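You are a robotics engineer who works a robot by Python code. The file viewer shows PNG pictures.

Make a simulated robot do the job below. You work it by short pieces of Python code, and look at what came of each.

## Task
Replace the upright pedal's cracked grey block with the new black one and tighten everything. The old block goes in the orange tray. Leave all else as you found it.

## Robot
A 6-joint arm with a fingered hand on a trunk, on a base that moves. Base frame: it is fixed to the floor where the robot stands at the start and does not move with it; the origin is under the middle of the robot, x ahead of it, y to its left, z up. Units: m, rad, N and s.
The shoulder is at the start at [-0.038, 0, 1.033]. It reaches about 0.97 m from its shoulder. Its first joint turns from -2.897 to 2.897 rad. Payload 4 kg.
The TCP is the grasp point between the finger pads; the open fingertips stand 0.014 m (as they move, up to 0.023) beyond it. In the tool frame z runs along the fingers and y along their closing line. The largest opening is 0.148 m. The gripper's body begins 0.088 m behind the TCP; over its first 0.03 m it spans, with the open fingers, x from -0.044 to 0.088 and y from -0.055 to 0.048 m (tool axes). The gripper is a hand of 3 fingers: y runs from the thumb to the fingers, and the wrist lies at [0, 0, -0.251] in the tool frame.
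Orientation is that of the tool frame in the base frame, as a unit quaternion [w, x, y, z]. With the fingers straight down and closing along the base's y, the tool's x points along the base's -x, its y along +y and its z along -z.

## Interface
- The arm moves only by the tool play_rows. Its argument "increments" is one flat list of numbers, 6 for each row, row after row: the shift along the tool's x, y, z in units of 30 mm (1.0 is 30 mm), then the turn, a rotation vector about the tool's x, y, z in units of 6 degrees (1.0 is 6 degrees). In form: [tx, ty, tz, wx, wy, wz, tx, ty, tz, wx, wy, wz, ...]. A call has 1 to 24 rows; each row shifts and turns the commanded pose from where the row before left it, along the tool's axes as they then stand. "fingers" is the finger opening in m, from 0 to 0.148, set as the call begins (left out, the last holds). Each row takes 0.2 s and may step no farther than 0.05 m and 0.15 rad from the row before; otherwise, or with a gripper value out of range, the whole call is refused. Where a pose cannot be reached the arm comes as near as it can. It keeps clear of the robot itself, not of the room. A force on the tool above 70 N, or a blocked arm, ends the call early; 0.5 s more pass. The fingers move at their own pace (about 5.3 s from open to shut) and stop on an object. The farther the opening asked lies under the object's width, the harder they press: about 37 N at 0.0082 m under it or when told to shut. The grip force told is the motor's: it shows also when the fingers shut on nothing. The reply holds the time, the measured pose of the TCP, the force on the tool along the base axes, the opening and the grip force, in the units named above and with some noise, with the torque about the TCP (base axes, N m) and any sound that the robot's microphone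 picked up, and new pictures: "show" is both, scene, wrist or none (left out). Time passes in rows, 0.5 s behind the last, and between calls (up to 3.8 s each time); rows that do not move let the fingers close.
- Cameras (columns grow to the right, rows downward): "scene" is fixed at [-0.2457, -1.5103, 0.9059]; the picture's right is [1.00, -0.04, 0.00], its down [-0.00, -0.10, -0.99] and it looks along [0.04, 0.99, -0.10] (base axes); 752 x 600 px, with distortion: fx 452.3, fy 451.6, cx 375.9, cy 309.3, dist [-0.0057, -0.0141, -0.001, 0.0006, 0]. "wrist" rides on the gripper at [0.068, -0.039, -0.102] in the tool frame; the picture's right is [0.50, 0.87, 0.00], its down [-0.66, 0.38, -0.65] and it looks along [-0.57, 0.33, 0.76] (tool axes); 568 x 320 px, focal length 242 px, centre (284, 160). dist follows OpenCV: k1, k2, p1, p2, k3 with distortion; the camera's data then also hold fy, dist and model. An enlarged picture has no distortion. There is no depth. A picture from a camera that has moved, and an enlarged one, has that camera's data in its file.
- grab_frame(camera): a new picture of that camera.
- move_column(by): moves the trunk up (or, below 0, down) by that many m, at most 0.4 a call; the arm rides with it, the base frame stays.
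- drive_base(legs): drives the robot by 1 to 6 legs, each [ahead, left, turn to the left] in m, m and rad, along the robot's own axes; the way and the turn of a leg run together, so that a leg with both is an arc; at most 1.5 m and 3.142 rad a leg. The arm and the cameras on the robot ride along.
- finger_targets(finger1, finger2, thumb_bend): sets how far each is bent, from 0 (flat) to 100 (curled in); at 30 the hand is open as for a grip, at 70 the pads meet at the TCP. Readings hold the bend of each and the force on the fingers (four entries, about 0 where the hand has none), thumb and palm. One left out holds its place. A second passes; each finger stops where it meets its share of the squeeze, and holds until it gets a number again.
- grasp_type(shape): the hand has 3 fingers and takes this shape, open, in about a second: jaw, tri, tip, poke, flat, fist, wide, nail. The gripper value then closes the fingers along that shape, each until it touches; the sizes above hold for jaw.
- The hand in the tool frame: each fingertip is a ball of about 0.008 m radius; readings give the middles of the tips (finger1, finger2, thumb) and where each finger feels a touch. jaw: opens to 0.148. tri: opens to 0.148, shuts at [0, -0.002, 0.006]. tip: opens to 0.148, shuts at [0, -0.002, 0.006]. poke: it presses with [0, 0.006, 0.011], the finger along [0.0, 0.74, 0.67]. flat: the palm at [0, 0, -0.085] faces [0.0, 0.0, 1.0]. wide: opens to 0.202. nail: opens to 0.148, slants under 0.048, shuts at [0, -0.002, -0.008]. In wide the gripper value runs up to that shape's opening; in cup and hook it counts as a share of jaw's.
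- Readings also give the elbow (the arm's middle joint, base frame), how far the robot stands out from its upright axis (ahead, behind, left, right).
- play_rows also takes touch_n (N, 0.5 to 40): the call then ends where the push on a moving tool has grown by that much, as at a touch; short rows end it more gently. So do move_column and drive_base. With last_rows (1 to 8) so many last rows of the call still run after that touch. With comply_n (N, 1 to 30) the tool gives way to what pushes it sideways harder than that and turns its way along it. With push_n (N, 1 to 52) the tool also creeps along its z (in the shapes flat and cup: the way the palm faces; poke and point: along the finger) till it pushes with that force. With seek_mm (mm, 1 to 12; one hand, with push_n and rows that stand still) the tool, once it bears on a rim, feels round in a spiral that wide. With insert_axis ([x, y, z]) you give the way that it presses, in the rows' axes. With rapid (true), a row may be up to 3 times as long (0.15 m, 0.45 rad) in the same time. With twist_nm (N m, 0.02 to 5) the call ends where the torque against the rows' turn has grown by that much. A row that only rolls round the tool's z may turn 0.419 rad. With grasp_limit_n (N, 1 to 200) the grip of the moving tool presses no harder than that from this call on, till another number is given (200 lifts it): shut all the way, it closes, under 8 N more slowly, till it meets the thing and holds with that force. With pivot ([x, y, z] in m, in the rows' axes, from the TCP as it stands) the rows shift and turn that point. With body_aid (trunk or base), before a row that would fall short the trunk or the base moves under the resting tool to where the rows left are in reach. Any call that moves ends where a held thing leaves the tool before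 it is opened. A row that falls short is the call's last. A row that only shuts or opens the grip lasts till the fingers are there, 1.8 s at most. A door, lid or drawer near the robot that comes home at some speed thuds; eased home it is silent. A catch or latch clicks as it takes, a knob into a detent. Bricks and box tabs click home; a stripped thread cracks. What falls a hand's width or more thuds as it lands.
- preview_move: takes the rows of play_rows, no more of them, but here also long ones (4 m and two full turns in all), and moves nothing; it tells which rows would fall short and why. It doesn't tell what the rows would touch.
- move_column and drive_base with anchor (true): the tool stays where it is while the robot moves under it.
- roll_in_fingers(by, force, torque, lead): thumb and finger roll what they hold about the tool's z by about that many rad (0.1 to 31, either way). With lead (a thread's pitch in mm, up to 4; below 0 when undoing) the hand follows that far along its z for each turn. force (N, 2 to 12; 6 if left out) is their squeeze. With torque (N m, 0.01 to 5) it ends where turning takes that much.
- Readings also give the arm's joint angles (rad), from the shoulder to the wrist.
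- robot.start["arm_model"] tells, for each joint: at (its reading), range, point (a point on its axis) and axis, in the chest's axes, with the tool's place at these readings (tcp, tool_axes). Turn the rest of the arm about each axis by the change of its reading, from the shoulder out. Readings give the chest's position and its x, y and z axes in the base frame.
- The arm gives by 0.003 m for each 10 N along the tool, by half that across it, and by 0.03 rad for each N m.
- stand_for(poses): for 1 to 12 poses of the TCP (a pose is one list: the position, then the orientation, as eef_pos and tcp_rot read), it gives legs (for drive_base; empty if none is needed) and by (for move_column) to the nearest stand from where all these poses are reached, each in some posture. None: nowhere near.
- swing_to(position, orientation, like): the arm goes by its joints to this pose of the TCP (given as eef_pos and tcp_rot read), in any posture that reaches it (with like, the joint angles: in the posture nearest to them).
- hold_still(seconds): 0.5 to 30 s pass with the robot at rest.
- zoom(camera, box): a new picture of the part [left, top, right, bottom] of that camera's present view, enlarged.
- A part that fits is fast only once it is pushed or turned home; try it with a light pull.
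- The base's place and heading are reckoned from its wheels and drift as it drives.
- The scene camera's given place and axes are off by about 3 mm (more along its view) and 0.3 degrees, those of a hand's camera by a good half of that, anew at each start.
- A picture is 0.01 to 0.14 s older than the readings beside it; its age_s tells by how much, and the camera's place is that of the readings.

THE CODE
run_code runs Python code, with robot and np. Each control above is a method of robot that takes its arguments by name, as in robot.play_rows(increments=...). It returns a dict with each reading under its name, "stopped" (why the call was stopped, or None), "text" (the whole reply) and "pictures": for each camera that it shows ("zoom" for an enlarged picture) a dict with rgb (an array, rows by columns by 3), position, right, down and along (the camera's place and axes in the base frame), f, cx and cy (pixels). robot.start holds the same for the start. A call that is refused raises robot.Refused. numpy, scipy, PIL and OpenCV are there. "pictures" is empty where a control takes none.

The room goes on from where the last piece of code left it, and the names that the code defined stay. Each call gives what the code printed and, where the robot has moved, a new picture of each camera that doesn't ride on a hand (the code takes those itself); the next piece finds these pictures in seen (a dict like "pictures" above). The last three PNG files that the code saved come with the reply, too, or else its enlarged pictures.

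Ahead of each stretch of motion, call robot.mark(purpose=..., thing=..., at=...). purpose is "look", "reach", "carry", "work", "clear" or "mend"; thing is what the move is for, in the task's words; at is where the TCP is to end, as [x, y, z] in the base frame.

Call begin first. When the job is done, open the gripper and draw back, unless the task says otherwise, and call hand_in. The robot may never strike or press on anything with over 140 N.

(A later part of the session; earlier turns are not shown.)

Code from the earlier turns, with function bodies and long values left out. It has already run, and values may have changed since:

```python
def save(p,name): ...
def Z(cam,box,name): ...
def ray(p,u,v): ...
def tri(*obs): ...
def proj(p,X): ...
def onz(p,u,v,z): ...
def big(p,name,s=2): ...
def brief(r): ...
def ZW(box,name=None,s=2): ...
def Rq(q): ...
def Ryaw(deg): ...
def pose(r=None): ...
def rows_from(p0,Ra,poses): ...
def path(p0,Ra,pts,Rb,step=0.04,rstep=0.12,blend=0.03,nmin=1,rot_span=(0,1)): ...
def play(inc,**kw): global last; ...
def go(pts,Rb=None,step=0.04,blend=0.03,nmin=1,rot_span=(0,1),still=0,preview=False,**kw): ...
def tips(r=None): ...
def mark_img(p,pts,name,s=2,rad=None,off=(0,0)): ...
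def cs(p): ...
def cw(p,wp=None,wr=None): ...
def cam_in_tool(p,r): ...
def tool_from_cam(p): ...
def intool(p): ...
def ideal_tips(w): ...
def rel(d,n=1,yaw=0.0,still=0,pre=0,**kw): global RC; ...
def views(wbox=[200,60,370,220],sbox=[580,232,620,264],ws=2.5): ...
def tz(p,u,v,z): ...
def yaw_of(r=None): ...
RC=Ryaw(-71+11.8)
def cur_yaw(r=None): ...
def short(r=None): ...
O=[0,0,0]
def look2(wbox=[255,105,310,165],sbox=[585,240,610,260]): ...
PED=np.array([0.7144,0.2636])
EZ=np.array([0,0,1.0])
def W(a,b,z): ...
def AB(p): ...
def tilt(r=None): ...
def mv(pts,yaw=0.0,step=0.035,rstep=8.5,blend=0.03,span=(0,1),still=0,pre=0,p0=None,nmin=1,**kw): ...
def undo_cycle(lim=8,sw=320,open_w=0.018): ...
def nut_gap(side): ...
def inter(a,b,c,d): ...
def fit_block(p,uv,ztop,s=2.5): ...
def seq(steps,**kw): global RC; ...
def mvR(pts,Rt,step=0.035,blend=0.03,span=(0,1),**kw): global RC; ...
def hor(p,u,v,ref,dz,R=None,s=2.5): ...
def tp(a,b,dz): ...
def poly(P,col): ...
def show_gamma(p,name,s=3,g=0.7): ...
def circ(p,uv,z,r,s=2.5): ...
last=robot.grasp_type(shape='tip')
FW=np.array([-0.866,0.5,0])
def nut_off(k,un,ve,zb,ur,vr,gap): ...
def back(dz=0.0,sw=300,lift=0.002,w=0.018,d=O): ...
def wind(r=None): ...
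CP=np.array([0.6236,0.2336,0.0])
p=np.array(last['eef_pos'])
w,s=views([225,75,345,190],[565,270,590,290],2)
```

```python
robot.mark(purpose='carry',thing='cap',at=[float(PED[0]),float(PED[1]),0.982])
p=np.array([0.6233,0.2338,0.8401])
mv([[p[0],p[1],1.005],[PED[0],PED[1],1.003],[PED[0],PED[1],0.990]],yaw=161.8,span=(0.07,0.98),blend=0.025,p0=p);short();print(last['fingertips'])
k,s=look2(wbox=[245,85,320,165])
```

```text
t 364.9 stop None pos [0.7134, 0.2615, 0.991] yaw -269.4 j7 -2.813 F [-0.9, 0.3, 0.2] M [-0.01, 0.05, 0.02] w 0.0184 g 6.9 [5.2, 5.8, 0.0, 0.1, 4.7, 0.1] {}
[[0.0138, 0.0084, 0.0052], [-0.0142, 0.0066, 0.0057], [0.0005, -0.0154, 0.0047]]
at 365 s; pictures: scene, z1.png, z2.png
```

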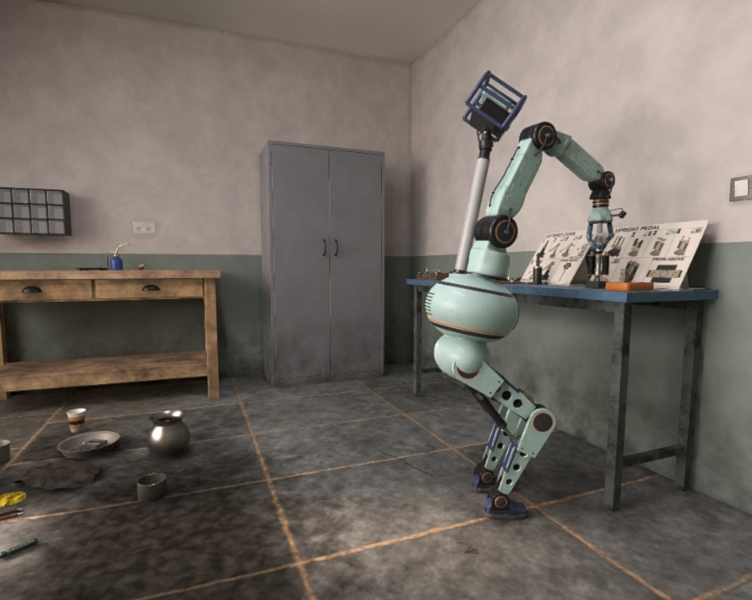

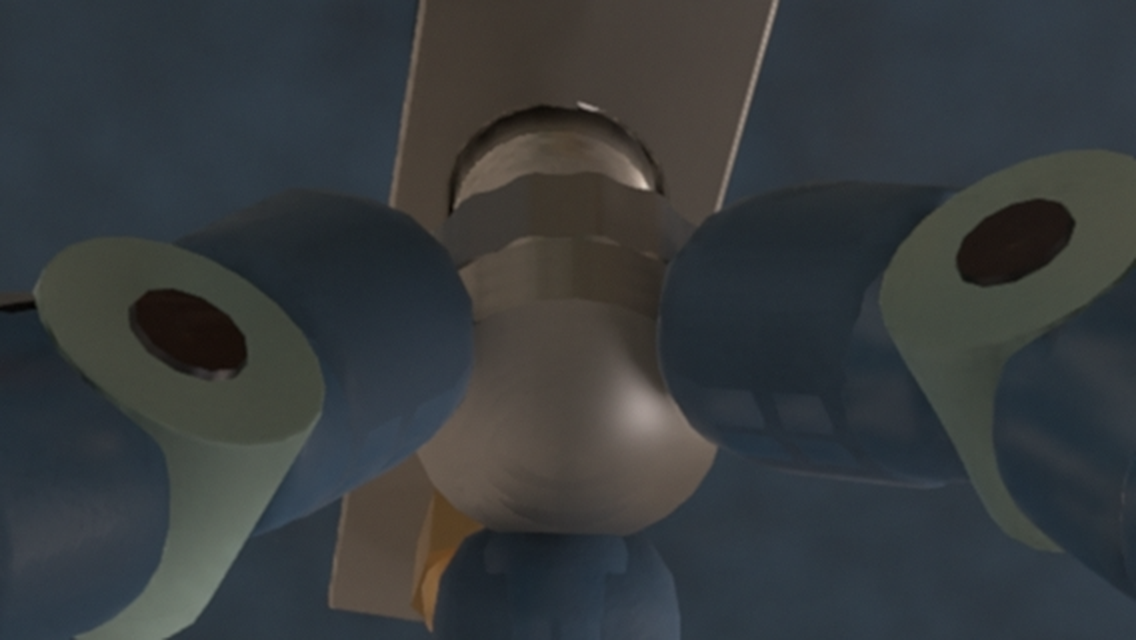

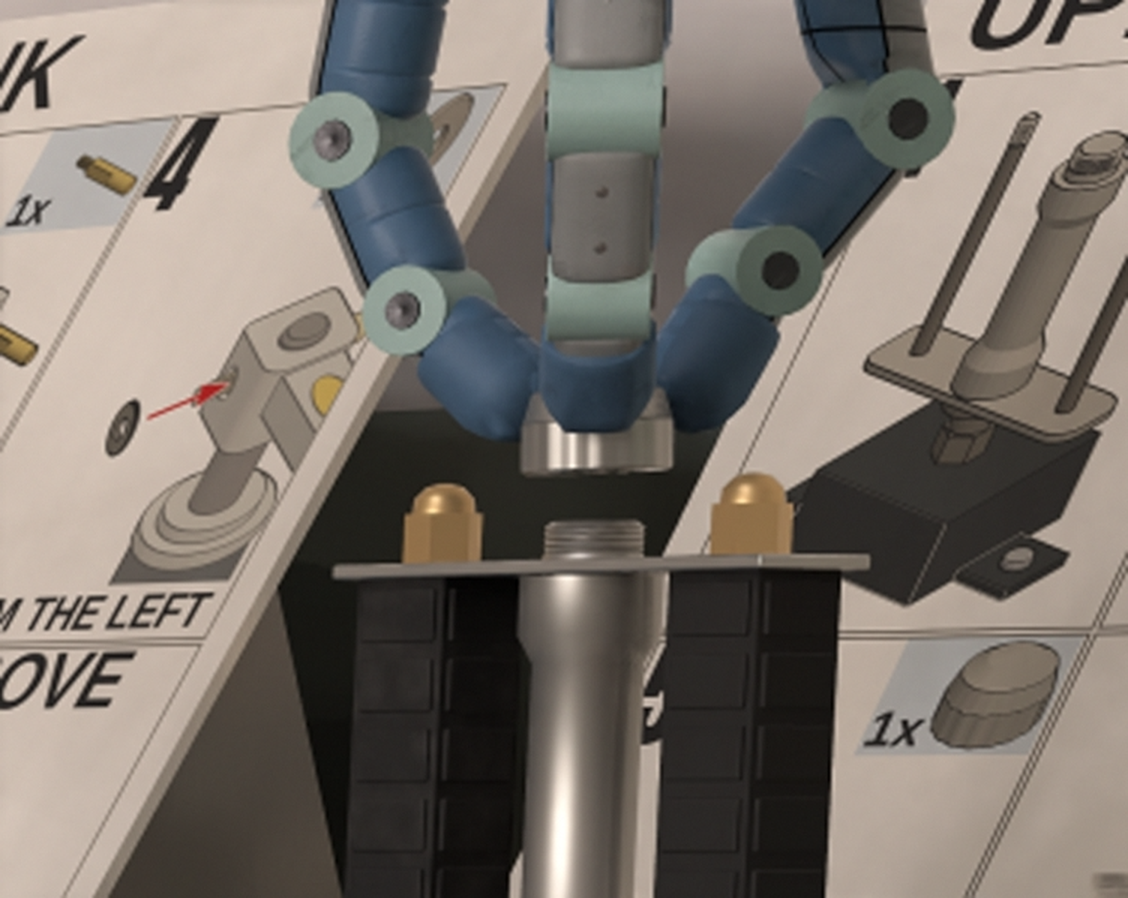

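```python
cb=tz(k,567/2,171/2,0.0207);st=tz(k,556/2,132/2,0.0295);sb=tz(k,556/2,106/2,0.036)
print(cb,st,sb,FW)
cc=cb+0.0118*FW;sc=st+0.0077*FW;sc2=sb+0.0080*FW
print(cc,sc,sc2)
for q in (sc,sc2):
    e=q-cc;e[2]=0;d=RC.apply(e);print(d*1e3,1e3*d@np.array([0.875,-0.485,0]))
print(tilt())
```

```text
[ 0.0107 -0.006   0.0207] [ 0.0089 -0.0059  0.0295] [ 0.0079 -0.0054  0.036 ] [-0.866  0.5    0.   ]
[ 0.0005 -0.0001  0.0207] [ 0.0023 -0.0021  0.0295] [ 0.001  -0.0014  0.036 ]
[ 2.0646 -1.7455  0.    ] 2.6530946394038017
[ 1.3734 -0.4607  0.    ] 1.4251774570486975
[ 0.0085 -0.0028]
at 365 s; pictures: none, as the robot has not moved
```

```python
seq([(np.array([0.0006,0.0008,-0.005]),0,1),(-0.0075*EZ,0,6)],touch_n=1.5);short();print(last['fingertips'])
k,s=look2(wbox=[245,85,320,165])
```

```text
t 366.6 stop None pos [0.7145, 0.2632, 0.9805] yaw -269.4 j7 -2.812 F [0.0, 0.3, 0.6] M [-0.01, 0.01, -0.02] w 0.0183 g 6.6 [5.4, 6.4, 0.1, 0.0, 4.7, 0.0] {}
[[0.0138, 0.0084, 0.0052], [-0.0142, 0.0066, 0.0057], [0.0005, -0.0154, 0.0047]]
at 367 s; pictures: scene, z1.png, z2.png
```

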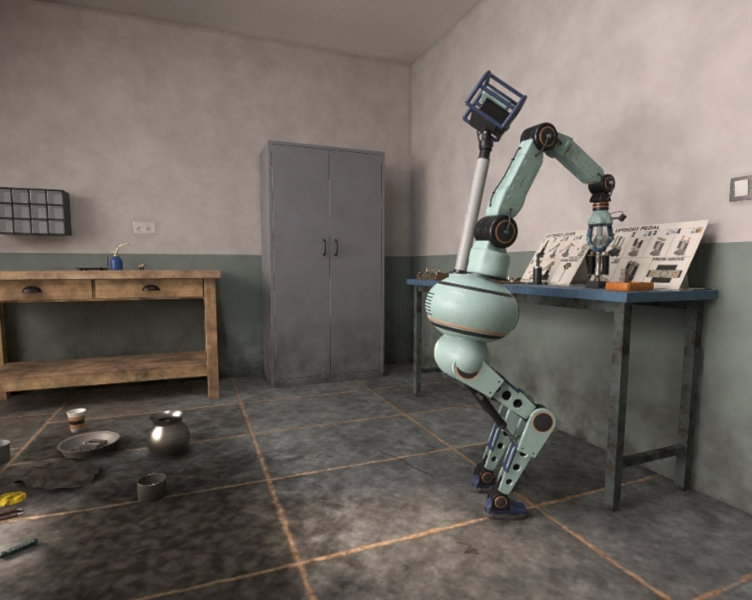

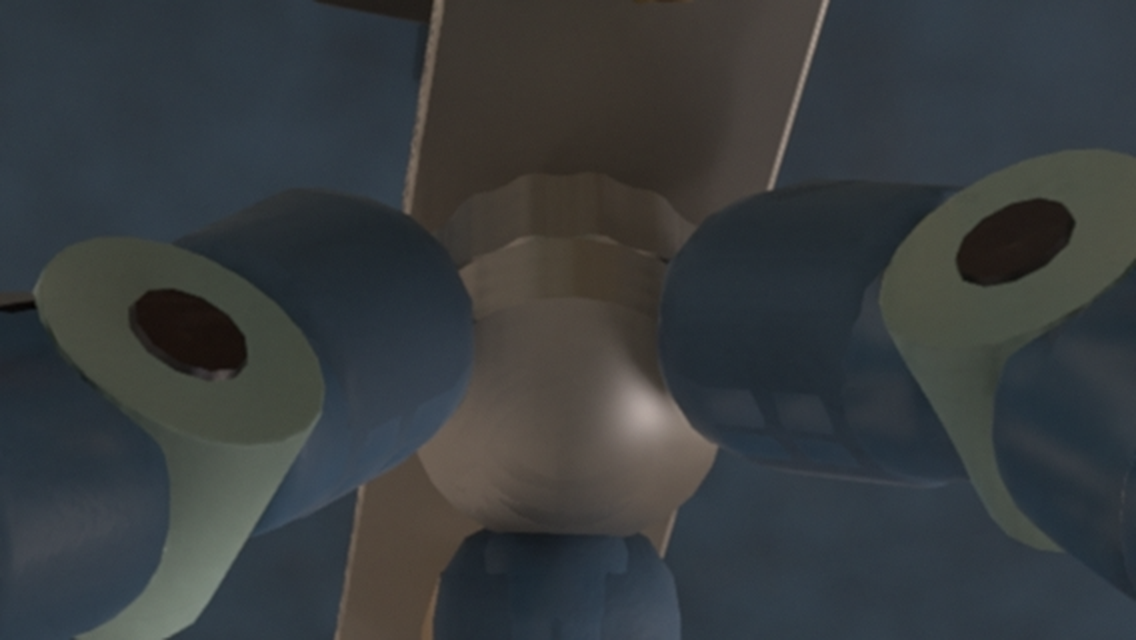

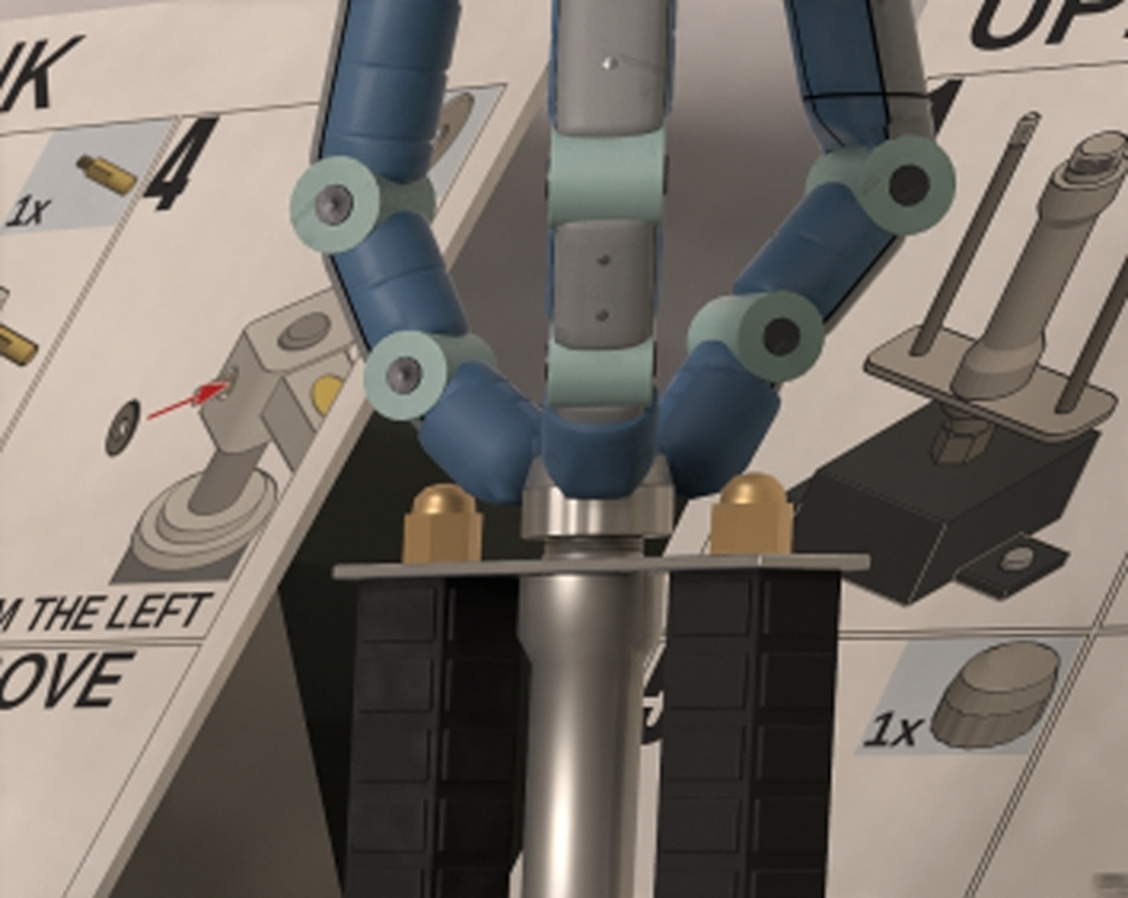

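```python
robot.mark(purpose='work',thing='cap (screw on)',at=[float(PED[0]),float(PED[1]),0.976])
SR3=np.array([0.875,-0.485,0])
seq([(-0.0004*SR3-0.0009*EZ,0,1),(-0.0009*EZ,-320,15)],twist_nm=0.15);short();print(last['fingertips'],wind())
k,s=look2(wbox=[245,85,320,165])
```

```text
t 370.3 stop None pos [0.7145, 0.2632, 0.9773] yaw -229.0 j7 2.77 F [-0.6, -2.6, 1.8] M [-0.01, -0.01, 0.0] w 0.0187 g 7.0 [6.6, 6.5, 0.1, 0.1, 4.4, 0.0] {}
[[0.0138, 0.0084, 0.0052], [-0.0142, 0.0066, 0.0057], [0.0005, -0.0154, 0.0047]] -0.8794000000000002
at 370 s; pictures: scene, z1.png, z2.png
```

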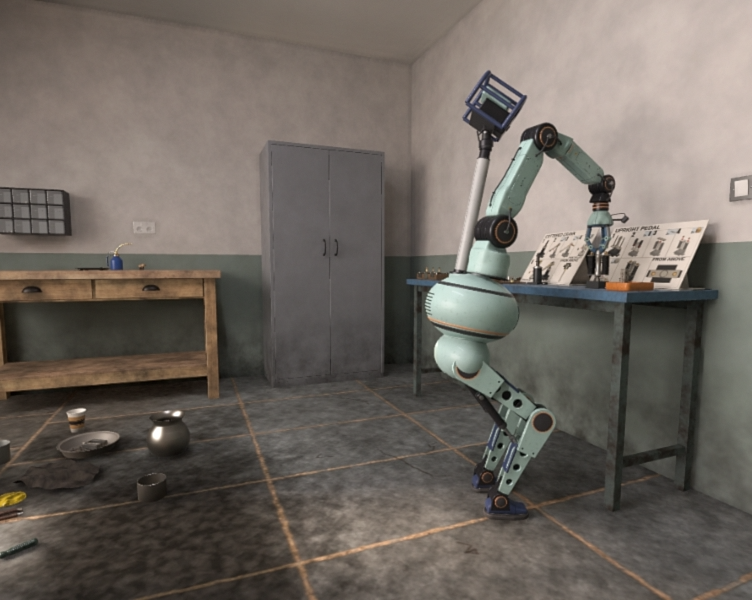

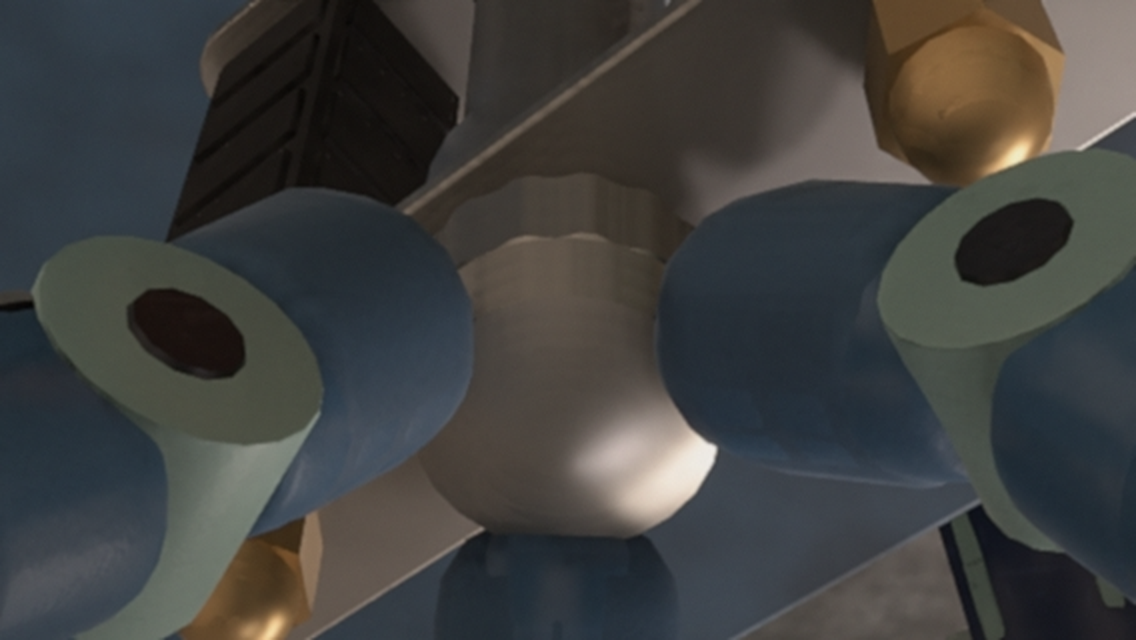

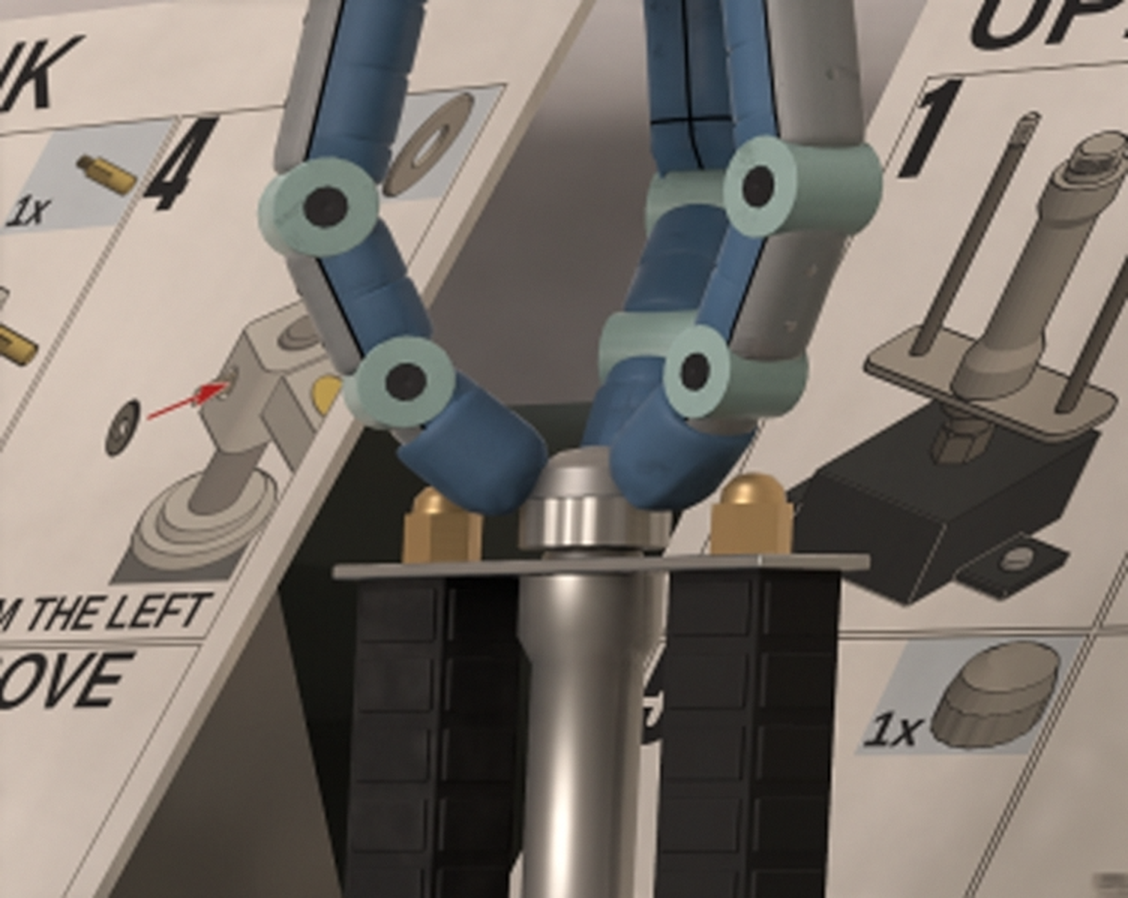

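```python
back(dz=0.0005,sw=320,lift=0.005,w=0.027,d=np.array([0,-0.0003,0]));short()
seq([(O,0,3),(-0.0008*EZ,-320,15)],fingers=0.0,grasp_limit_n=8,twist_nm=0.15);short();print(last['fingertips'],wind())
k,s=look2(wbox=[245,85,320,165])
```

```text
t 374.8 stop None pos [0.7149, 0.2635, 0.9768] yaw -269.0 j7 -2.815 F [0.7, 0.7, -0.7] M [0.02, 0.02, 0.01] w 0.028 g 0.0 [0.0, 0.0, 0.0, 0.0, 0.0, 0.0] {}
t 379.4 stop None pos [0.7143, 0.2642, 0.9756] yaw -229.2 j7 2.775 F [-0.5, 0.5, 2.1] M [0.02, 0.0, 0.05] w 0.0172 g 7.7 [7.6, 7.4, 0.0, 0.0, 7.0, 0.0] {}
[[0.014, 0.0079, 0.0063], [-0.0139, 0.0078, 0.0061], [-0.0002, -0.0162, 0.0049]] -0.018300000000000174
at 379 s; pictures: scene, z1.png, z2.png
```

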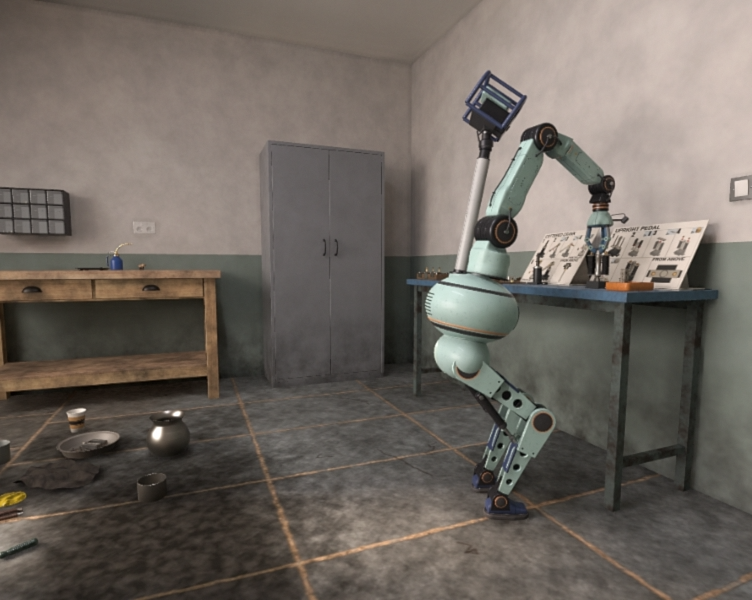

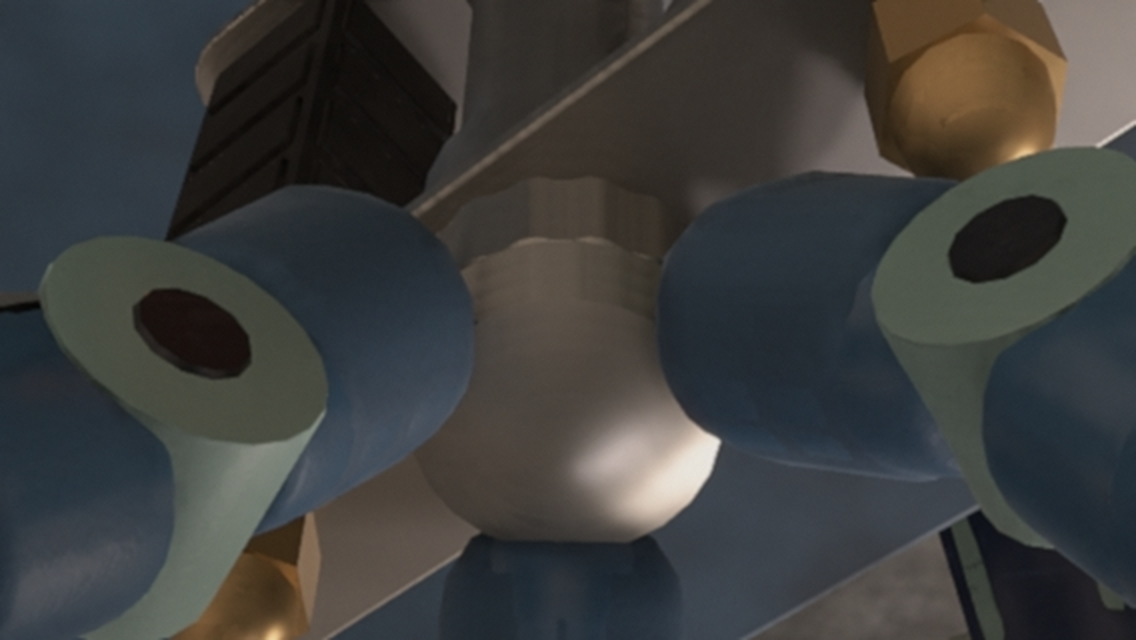

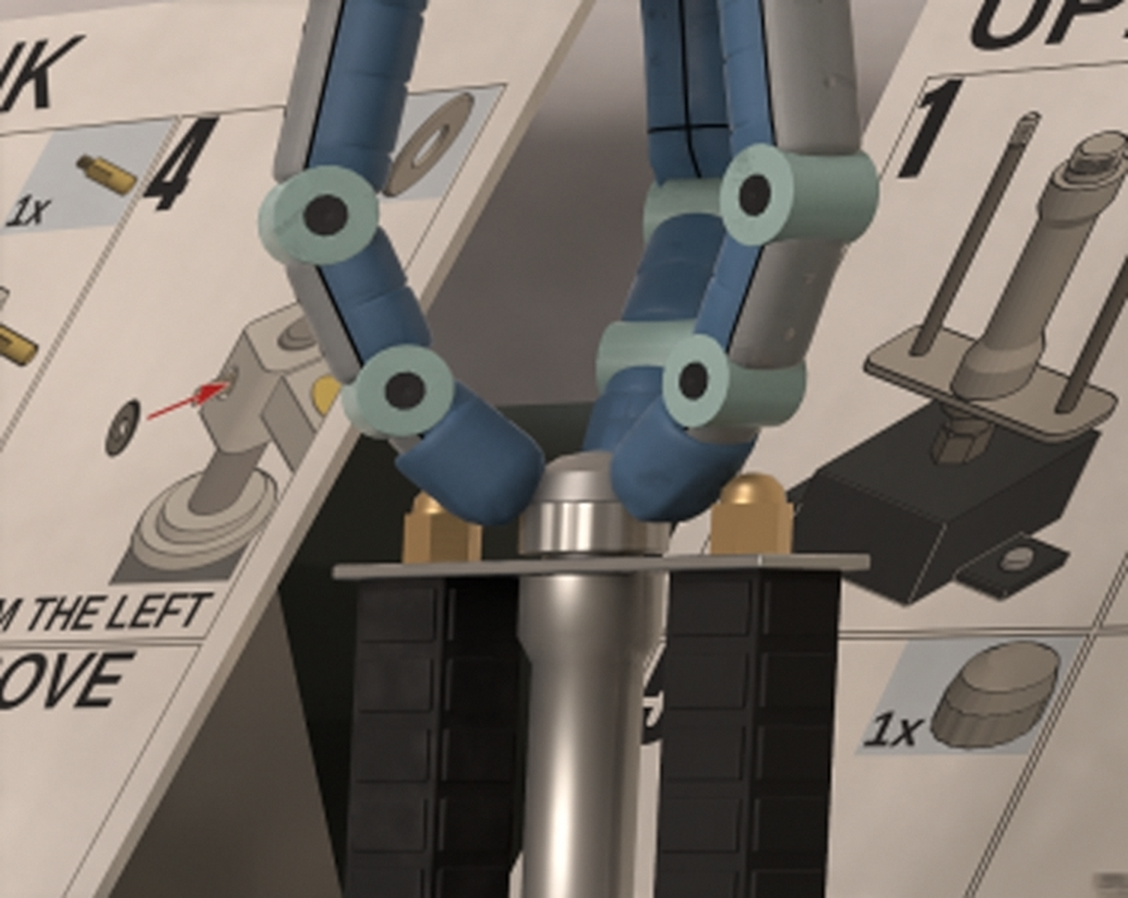

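```python
back(dz=0.0016,sw=320,lift=0.0055,w=0.027);short()
seq([(O,0,3),(-0.0007*EZ,-320,16)],fingers=0.0,grasp_limit_n=9,twist_nm=0.18);short();print(last['fingertips'],wind())
k,s=look2(wbox=[245,85,320,165])
```

```text
t 383.8 stop None pos [0.7146, 0.2642, 0.9769] yaw -269.0 j7 -2.813 F [0.2, 0.0, -0.5] M [0.01, 0.01, -0.01] w 0.027 g 0.1 [0.1, 0.0, 0.1, 0.0, 0.1, 0.0] {}
t 388.7 stop None pos [0.7156, 0.2642, 0.9769] yaw -229.1 j7 2.773 F [0.4, -0.7, 4.3] M [0.0, 0.0, 0.05] w 0.0154 g 4.5 [4.5, 5.0, 0.0, 0.0, 3.3, 0.0] {}
[[0.0128, 0.0072, 0.0059], [-0.0123, 0.0068, 0.0066], [0.0008, -0.0152, 0.0051]] -0.04819999999999998
at 389 s; pictures: scene, z1.png, z2.png
```

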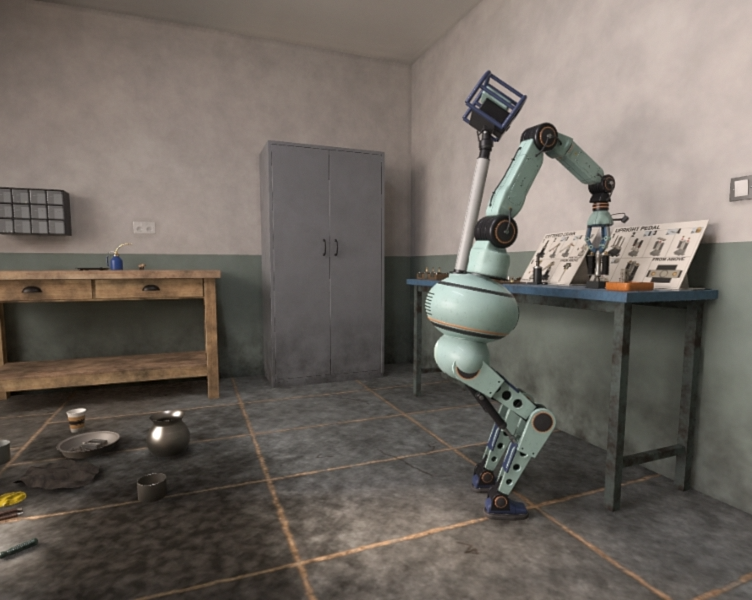

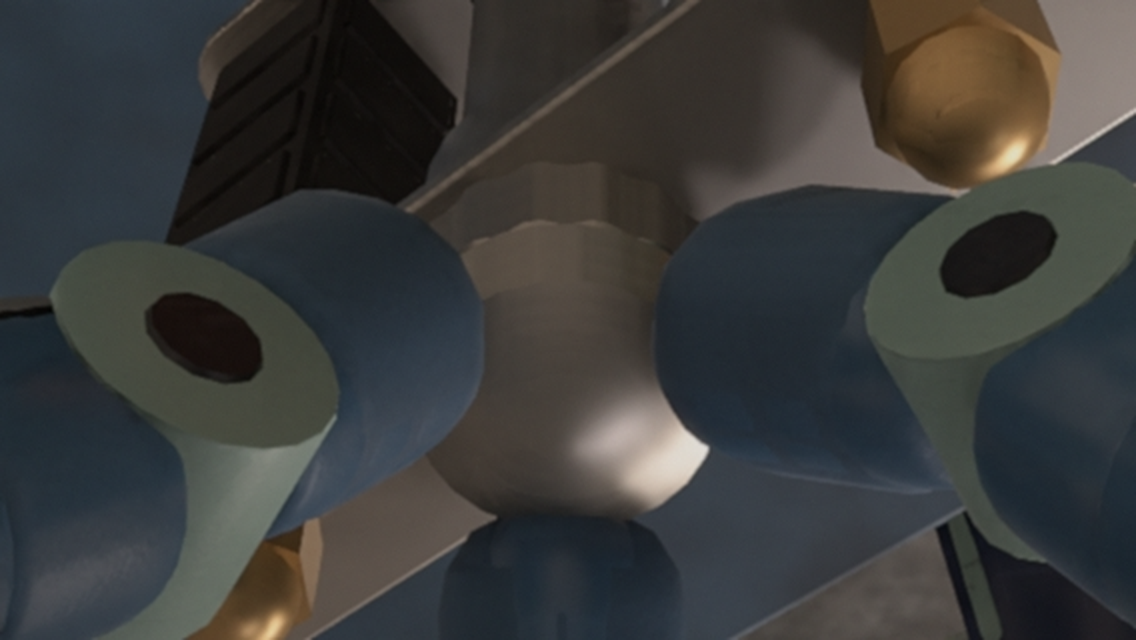

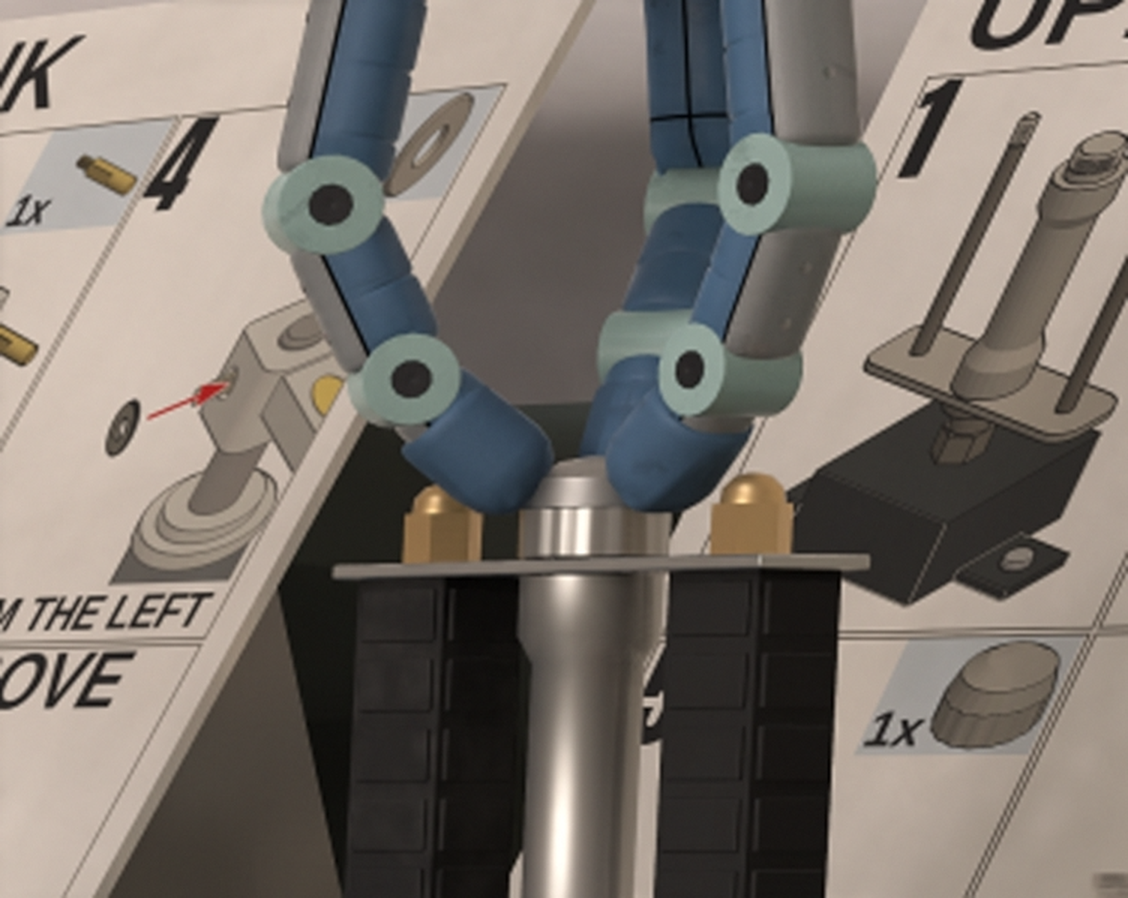

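```python
back(dz=-0.0015,sw=260,lift=0.005,w=0.026);short()
k,s=look2(wbox=[245,85,320,165])
```

```text
t 392.7 stop None pos [0.7145, 0.2632, 0.9767] yaw 31.2 j7 -1.773 F [-0.4, 0.7, 1.7] M [0.01, 0.0, 0.02] w 0.025 g 0.1 [0.0, 0.0, 0.0, 0.0, 0.0, 0.1] {}
at 393 s; pictures: scene, z1.png, z2.png
```

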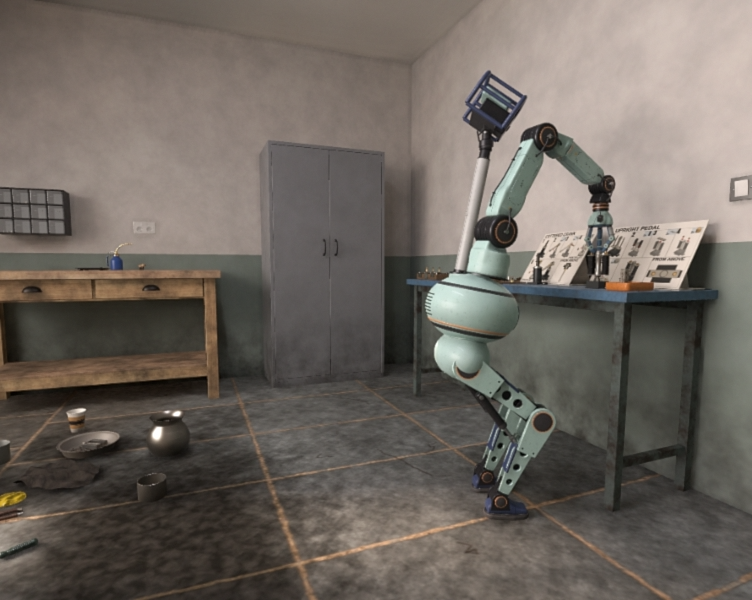

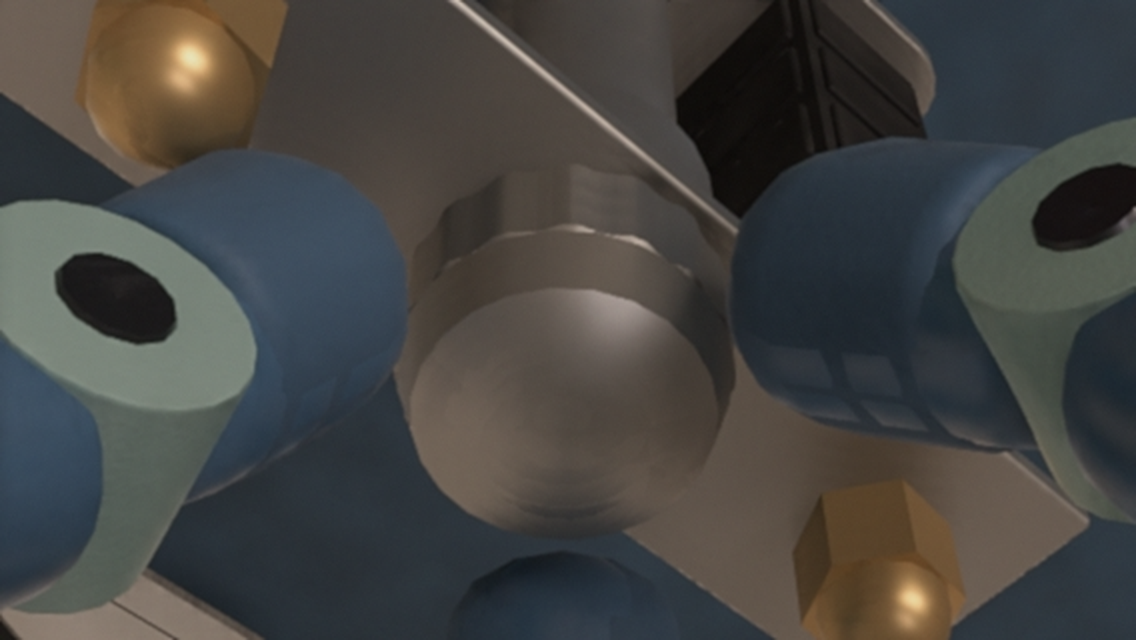

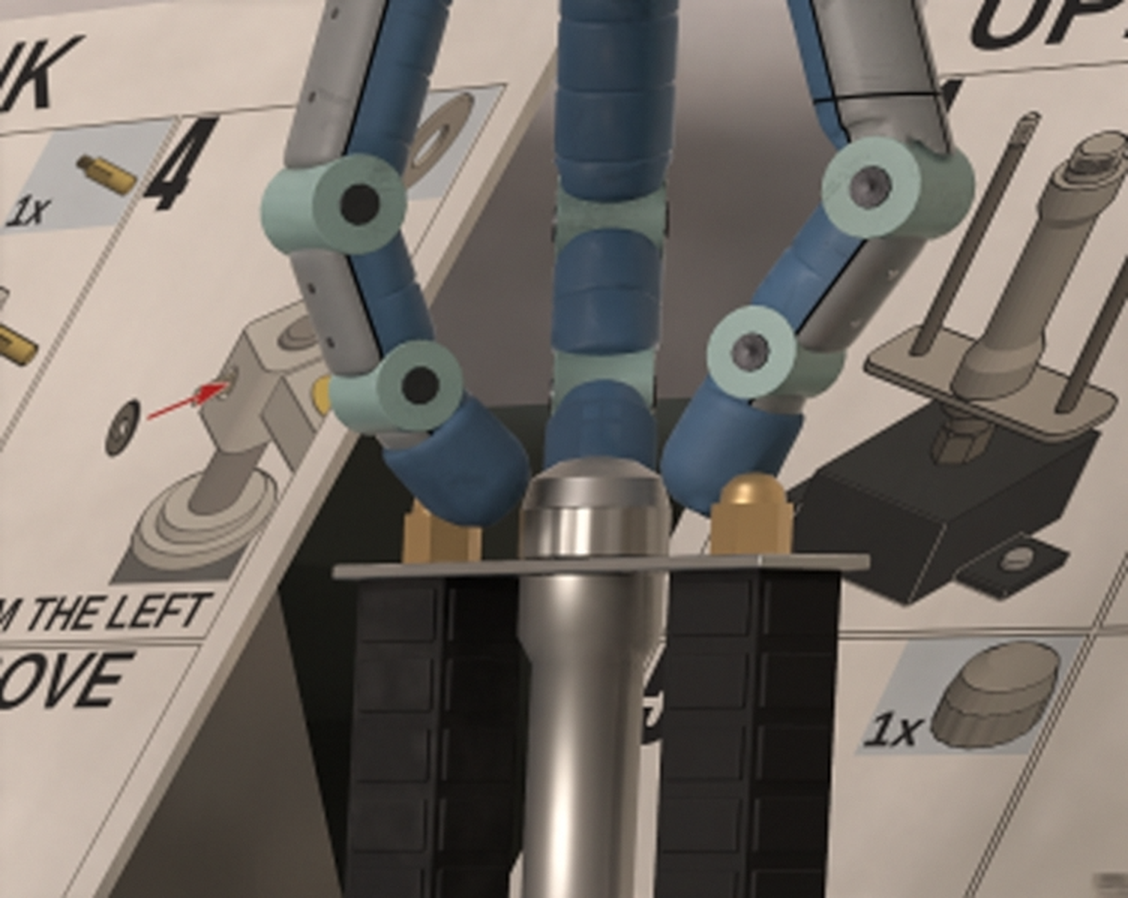

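```python
seq([(-0.0012*EZ,0,1),(O,0,5),(-0.0003*EZ,-260,18)],fingers=0.0,grasp_limit_n=15,twist_nm=0.2);short();print(last['fingertips'],last['touch'],wind())
k,s=look2(wbox=[245,85,320,165])
```

```text
t 398.5 stop None pos [0.7147, 0.2626, 0.9785] yaw -229.0 j7 2.768 F [-0.2, -3.5, 9.6] M [-0.04, 0.0, 0.07] w 0.0169 g 5.1 [6.2, 5.0, 0.1, 0.0, 2.9, 0.1] {}
[[0.0123, 0.0076, 0.0049], [-0.011, 0.006, 0.0044], [0.0001, -0.013, 0.004]] [[0.0079, 0.004, 0.0098], [-0.0094, 0.0036, 0.0101], [0.0004, -0.0092, 0.0089]] -0.36779999999999974
at 398 s; pictures: scene, z1.png, z2.png
```

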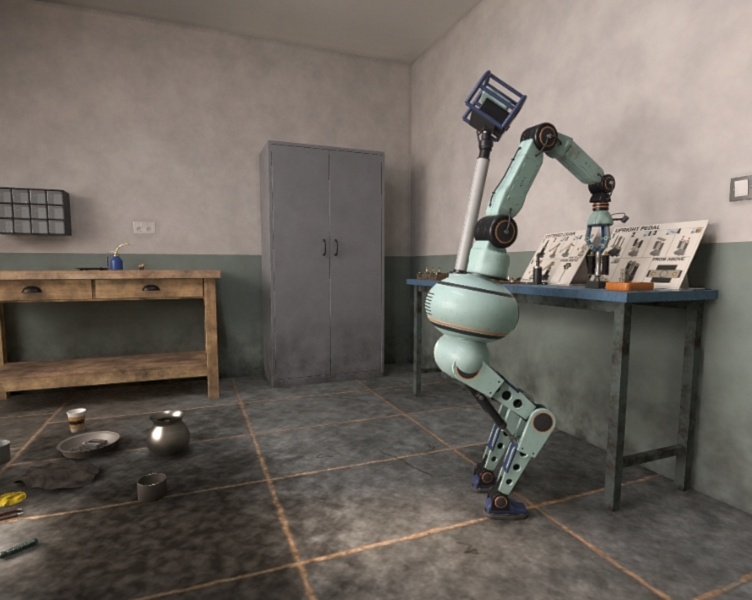

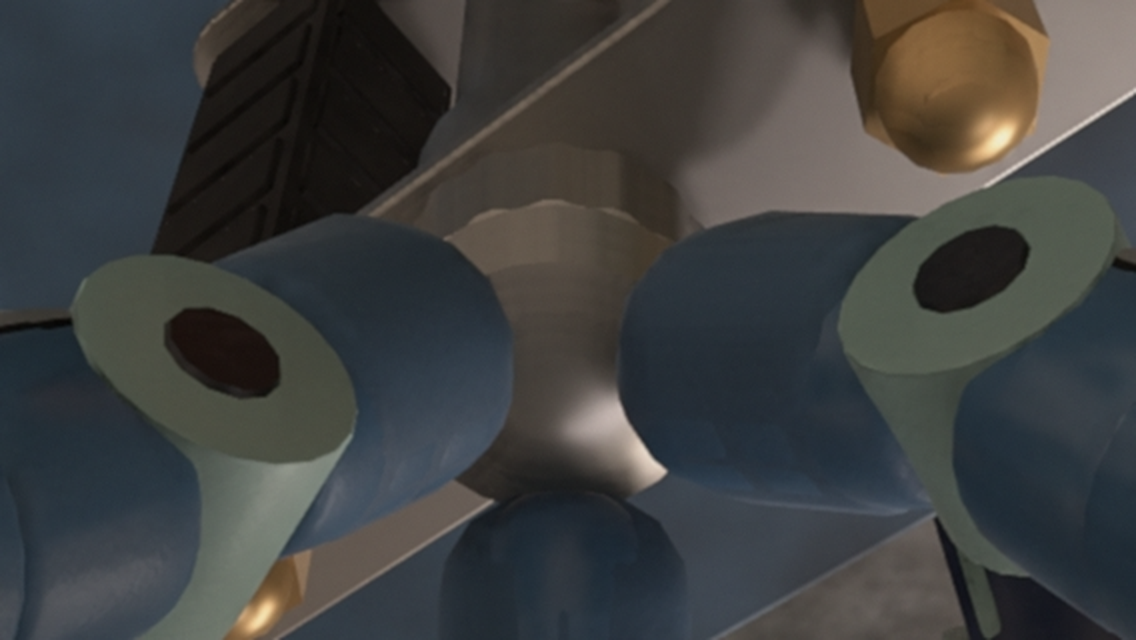

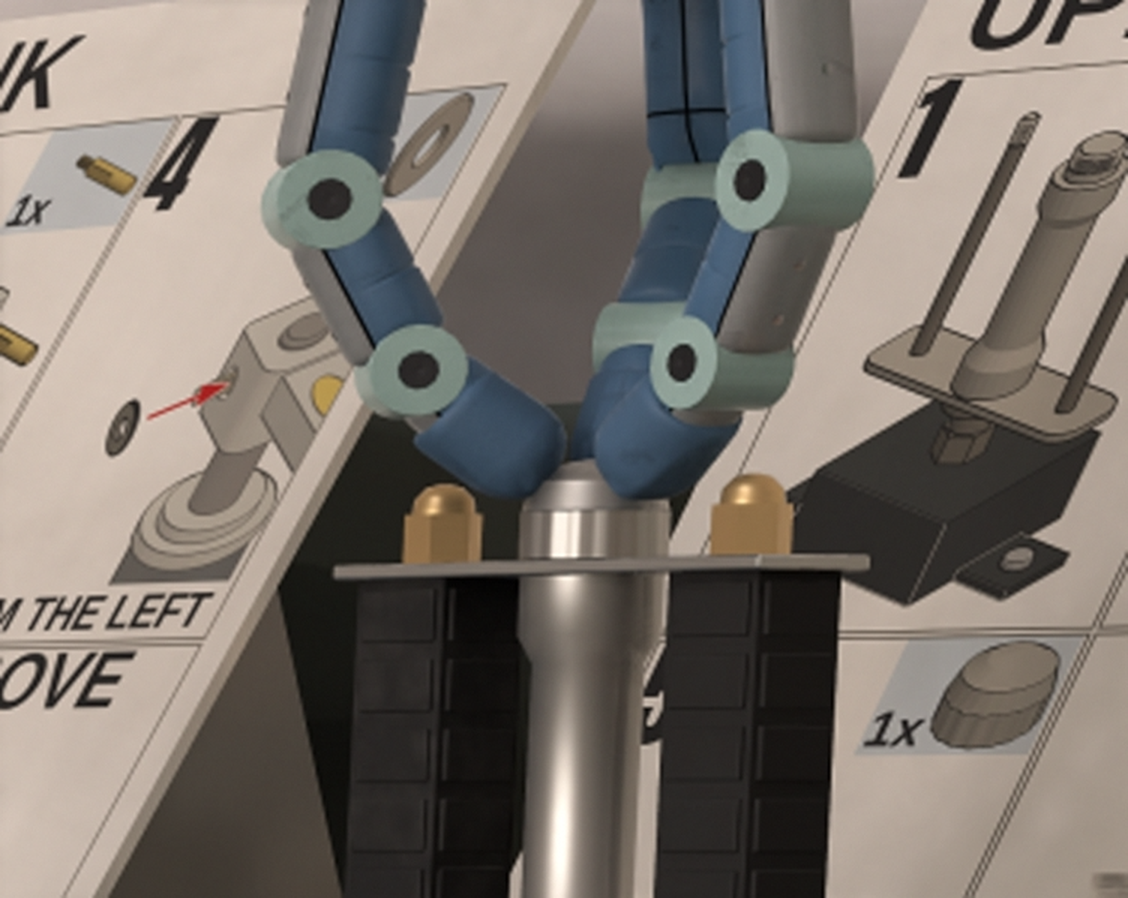

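```python
robot.mark(purpose='work',thing='cap (tighten)',at=[float(PED[0]),float(PED[1]),0.9715])
seq([(0.006*EZ,0,1),(O,0,1),(O,46,2),(np.array([0,-0.0002,-0.0095]),0,2)],fingers=0.025);short()
k,s=look2(wbox=[245,85,320,165]);k0=k
```

```text
t 400.0 stop None pos [0.7144, 0.2642, 0.9724] yaw -182.9 j7 1.965 F [-0.4, 0.0, -0.2] M [0.01, -0.02, 0.02] w 0.0241 g 0.2 [0.1, 0.0, 0.0, 0.0, 0.0, 0.0] {}
at 400 s; pictures: scene, z1.png, z2.png
```

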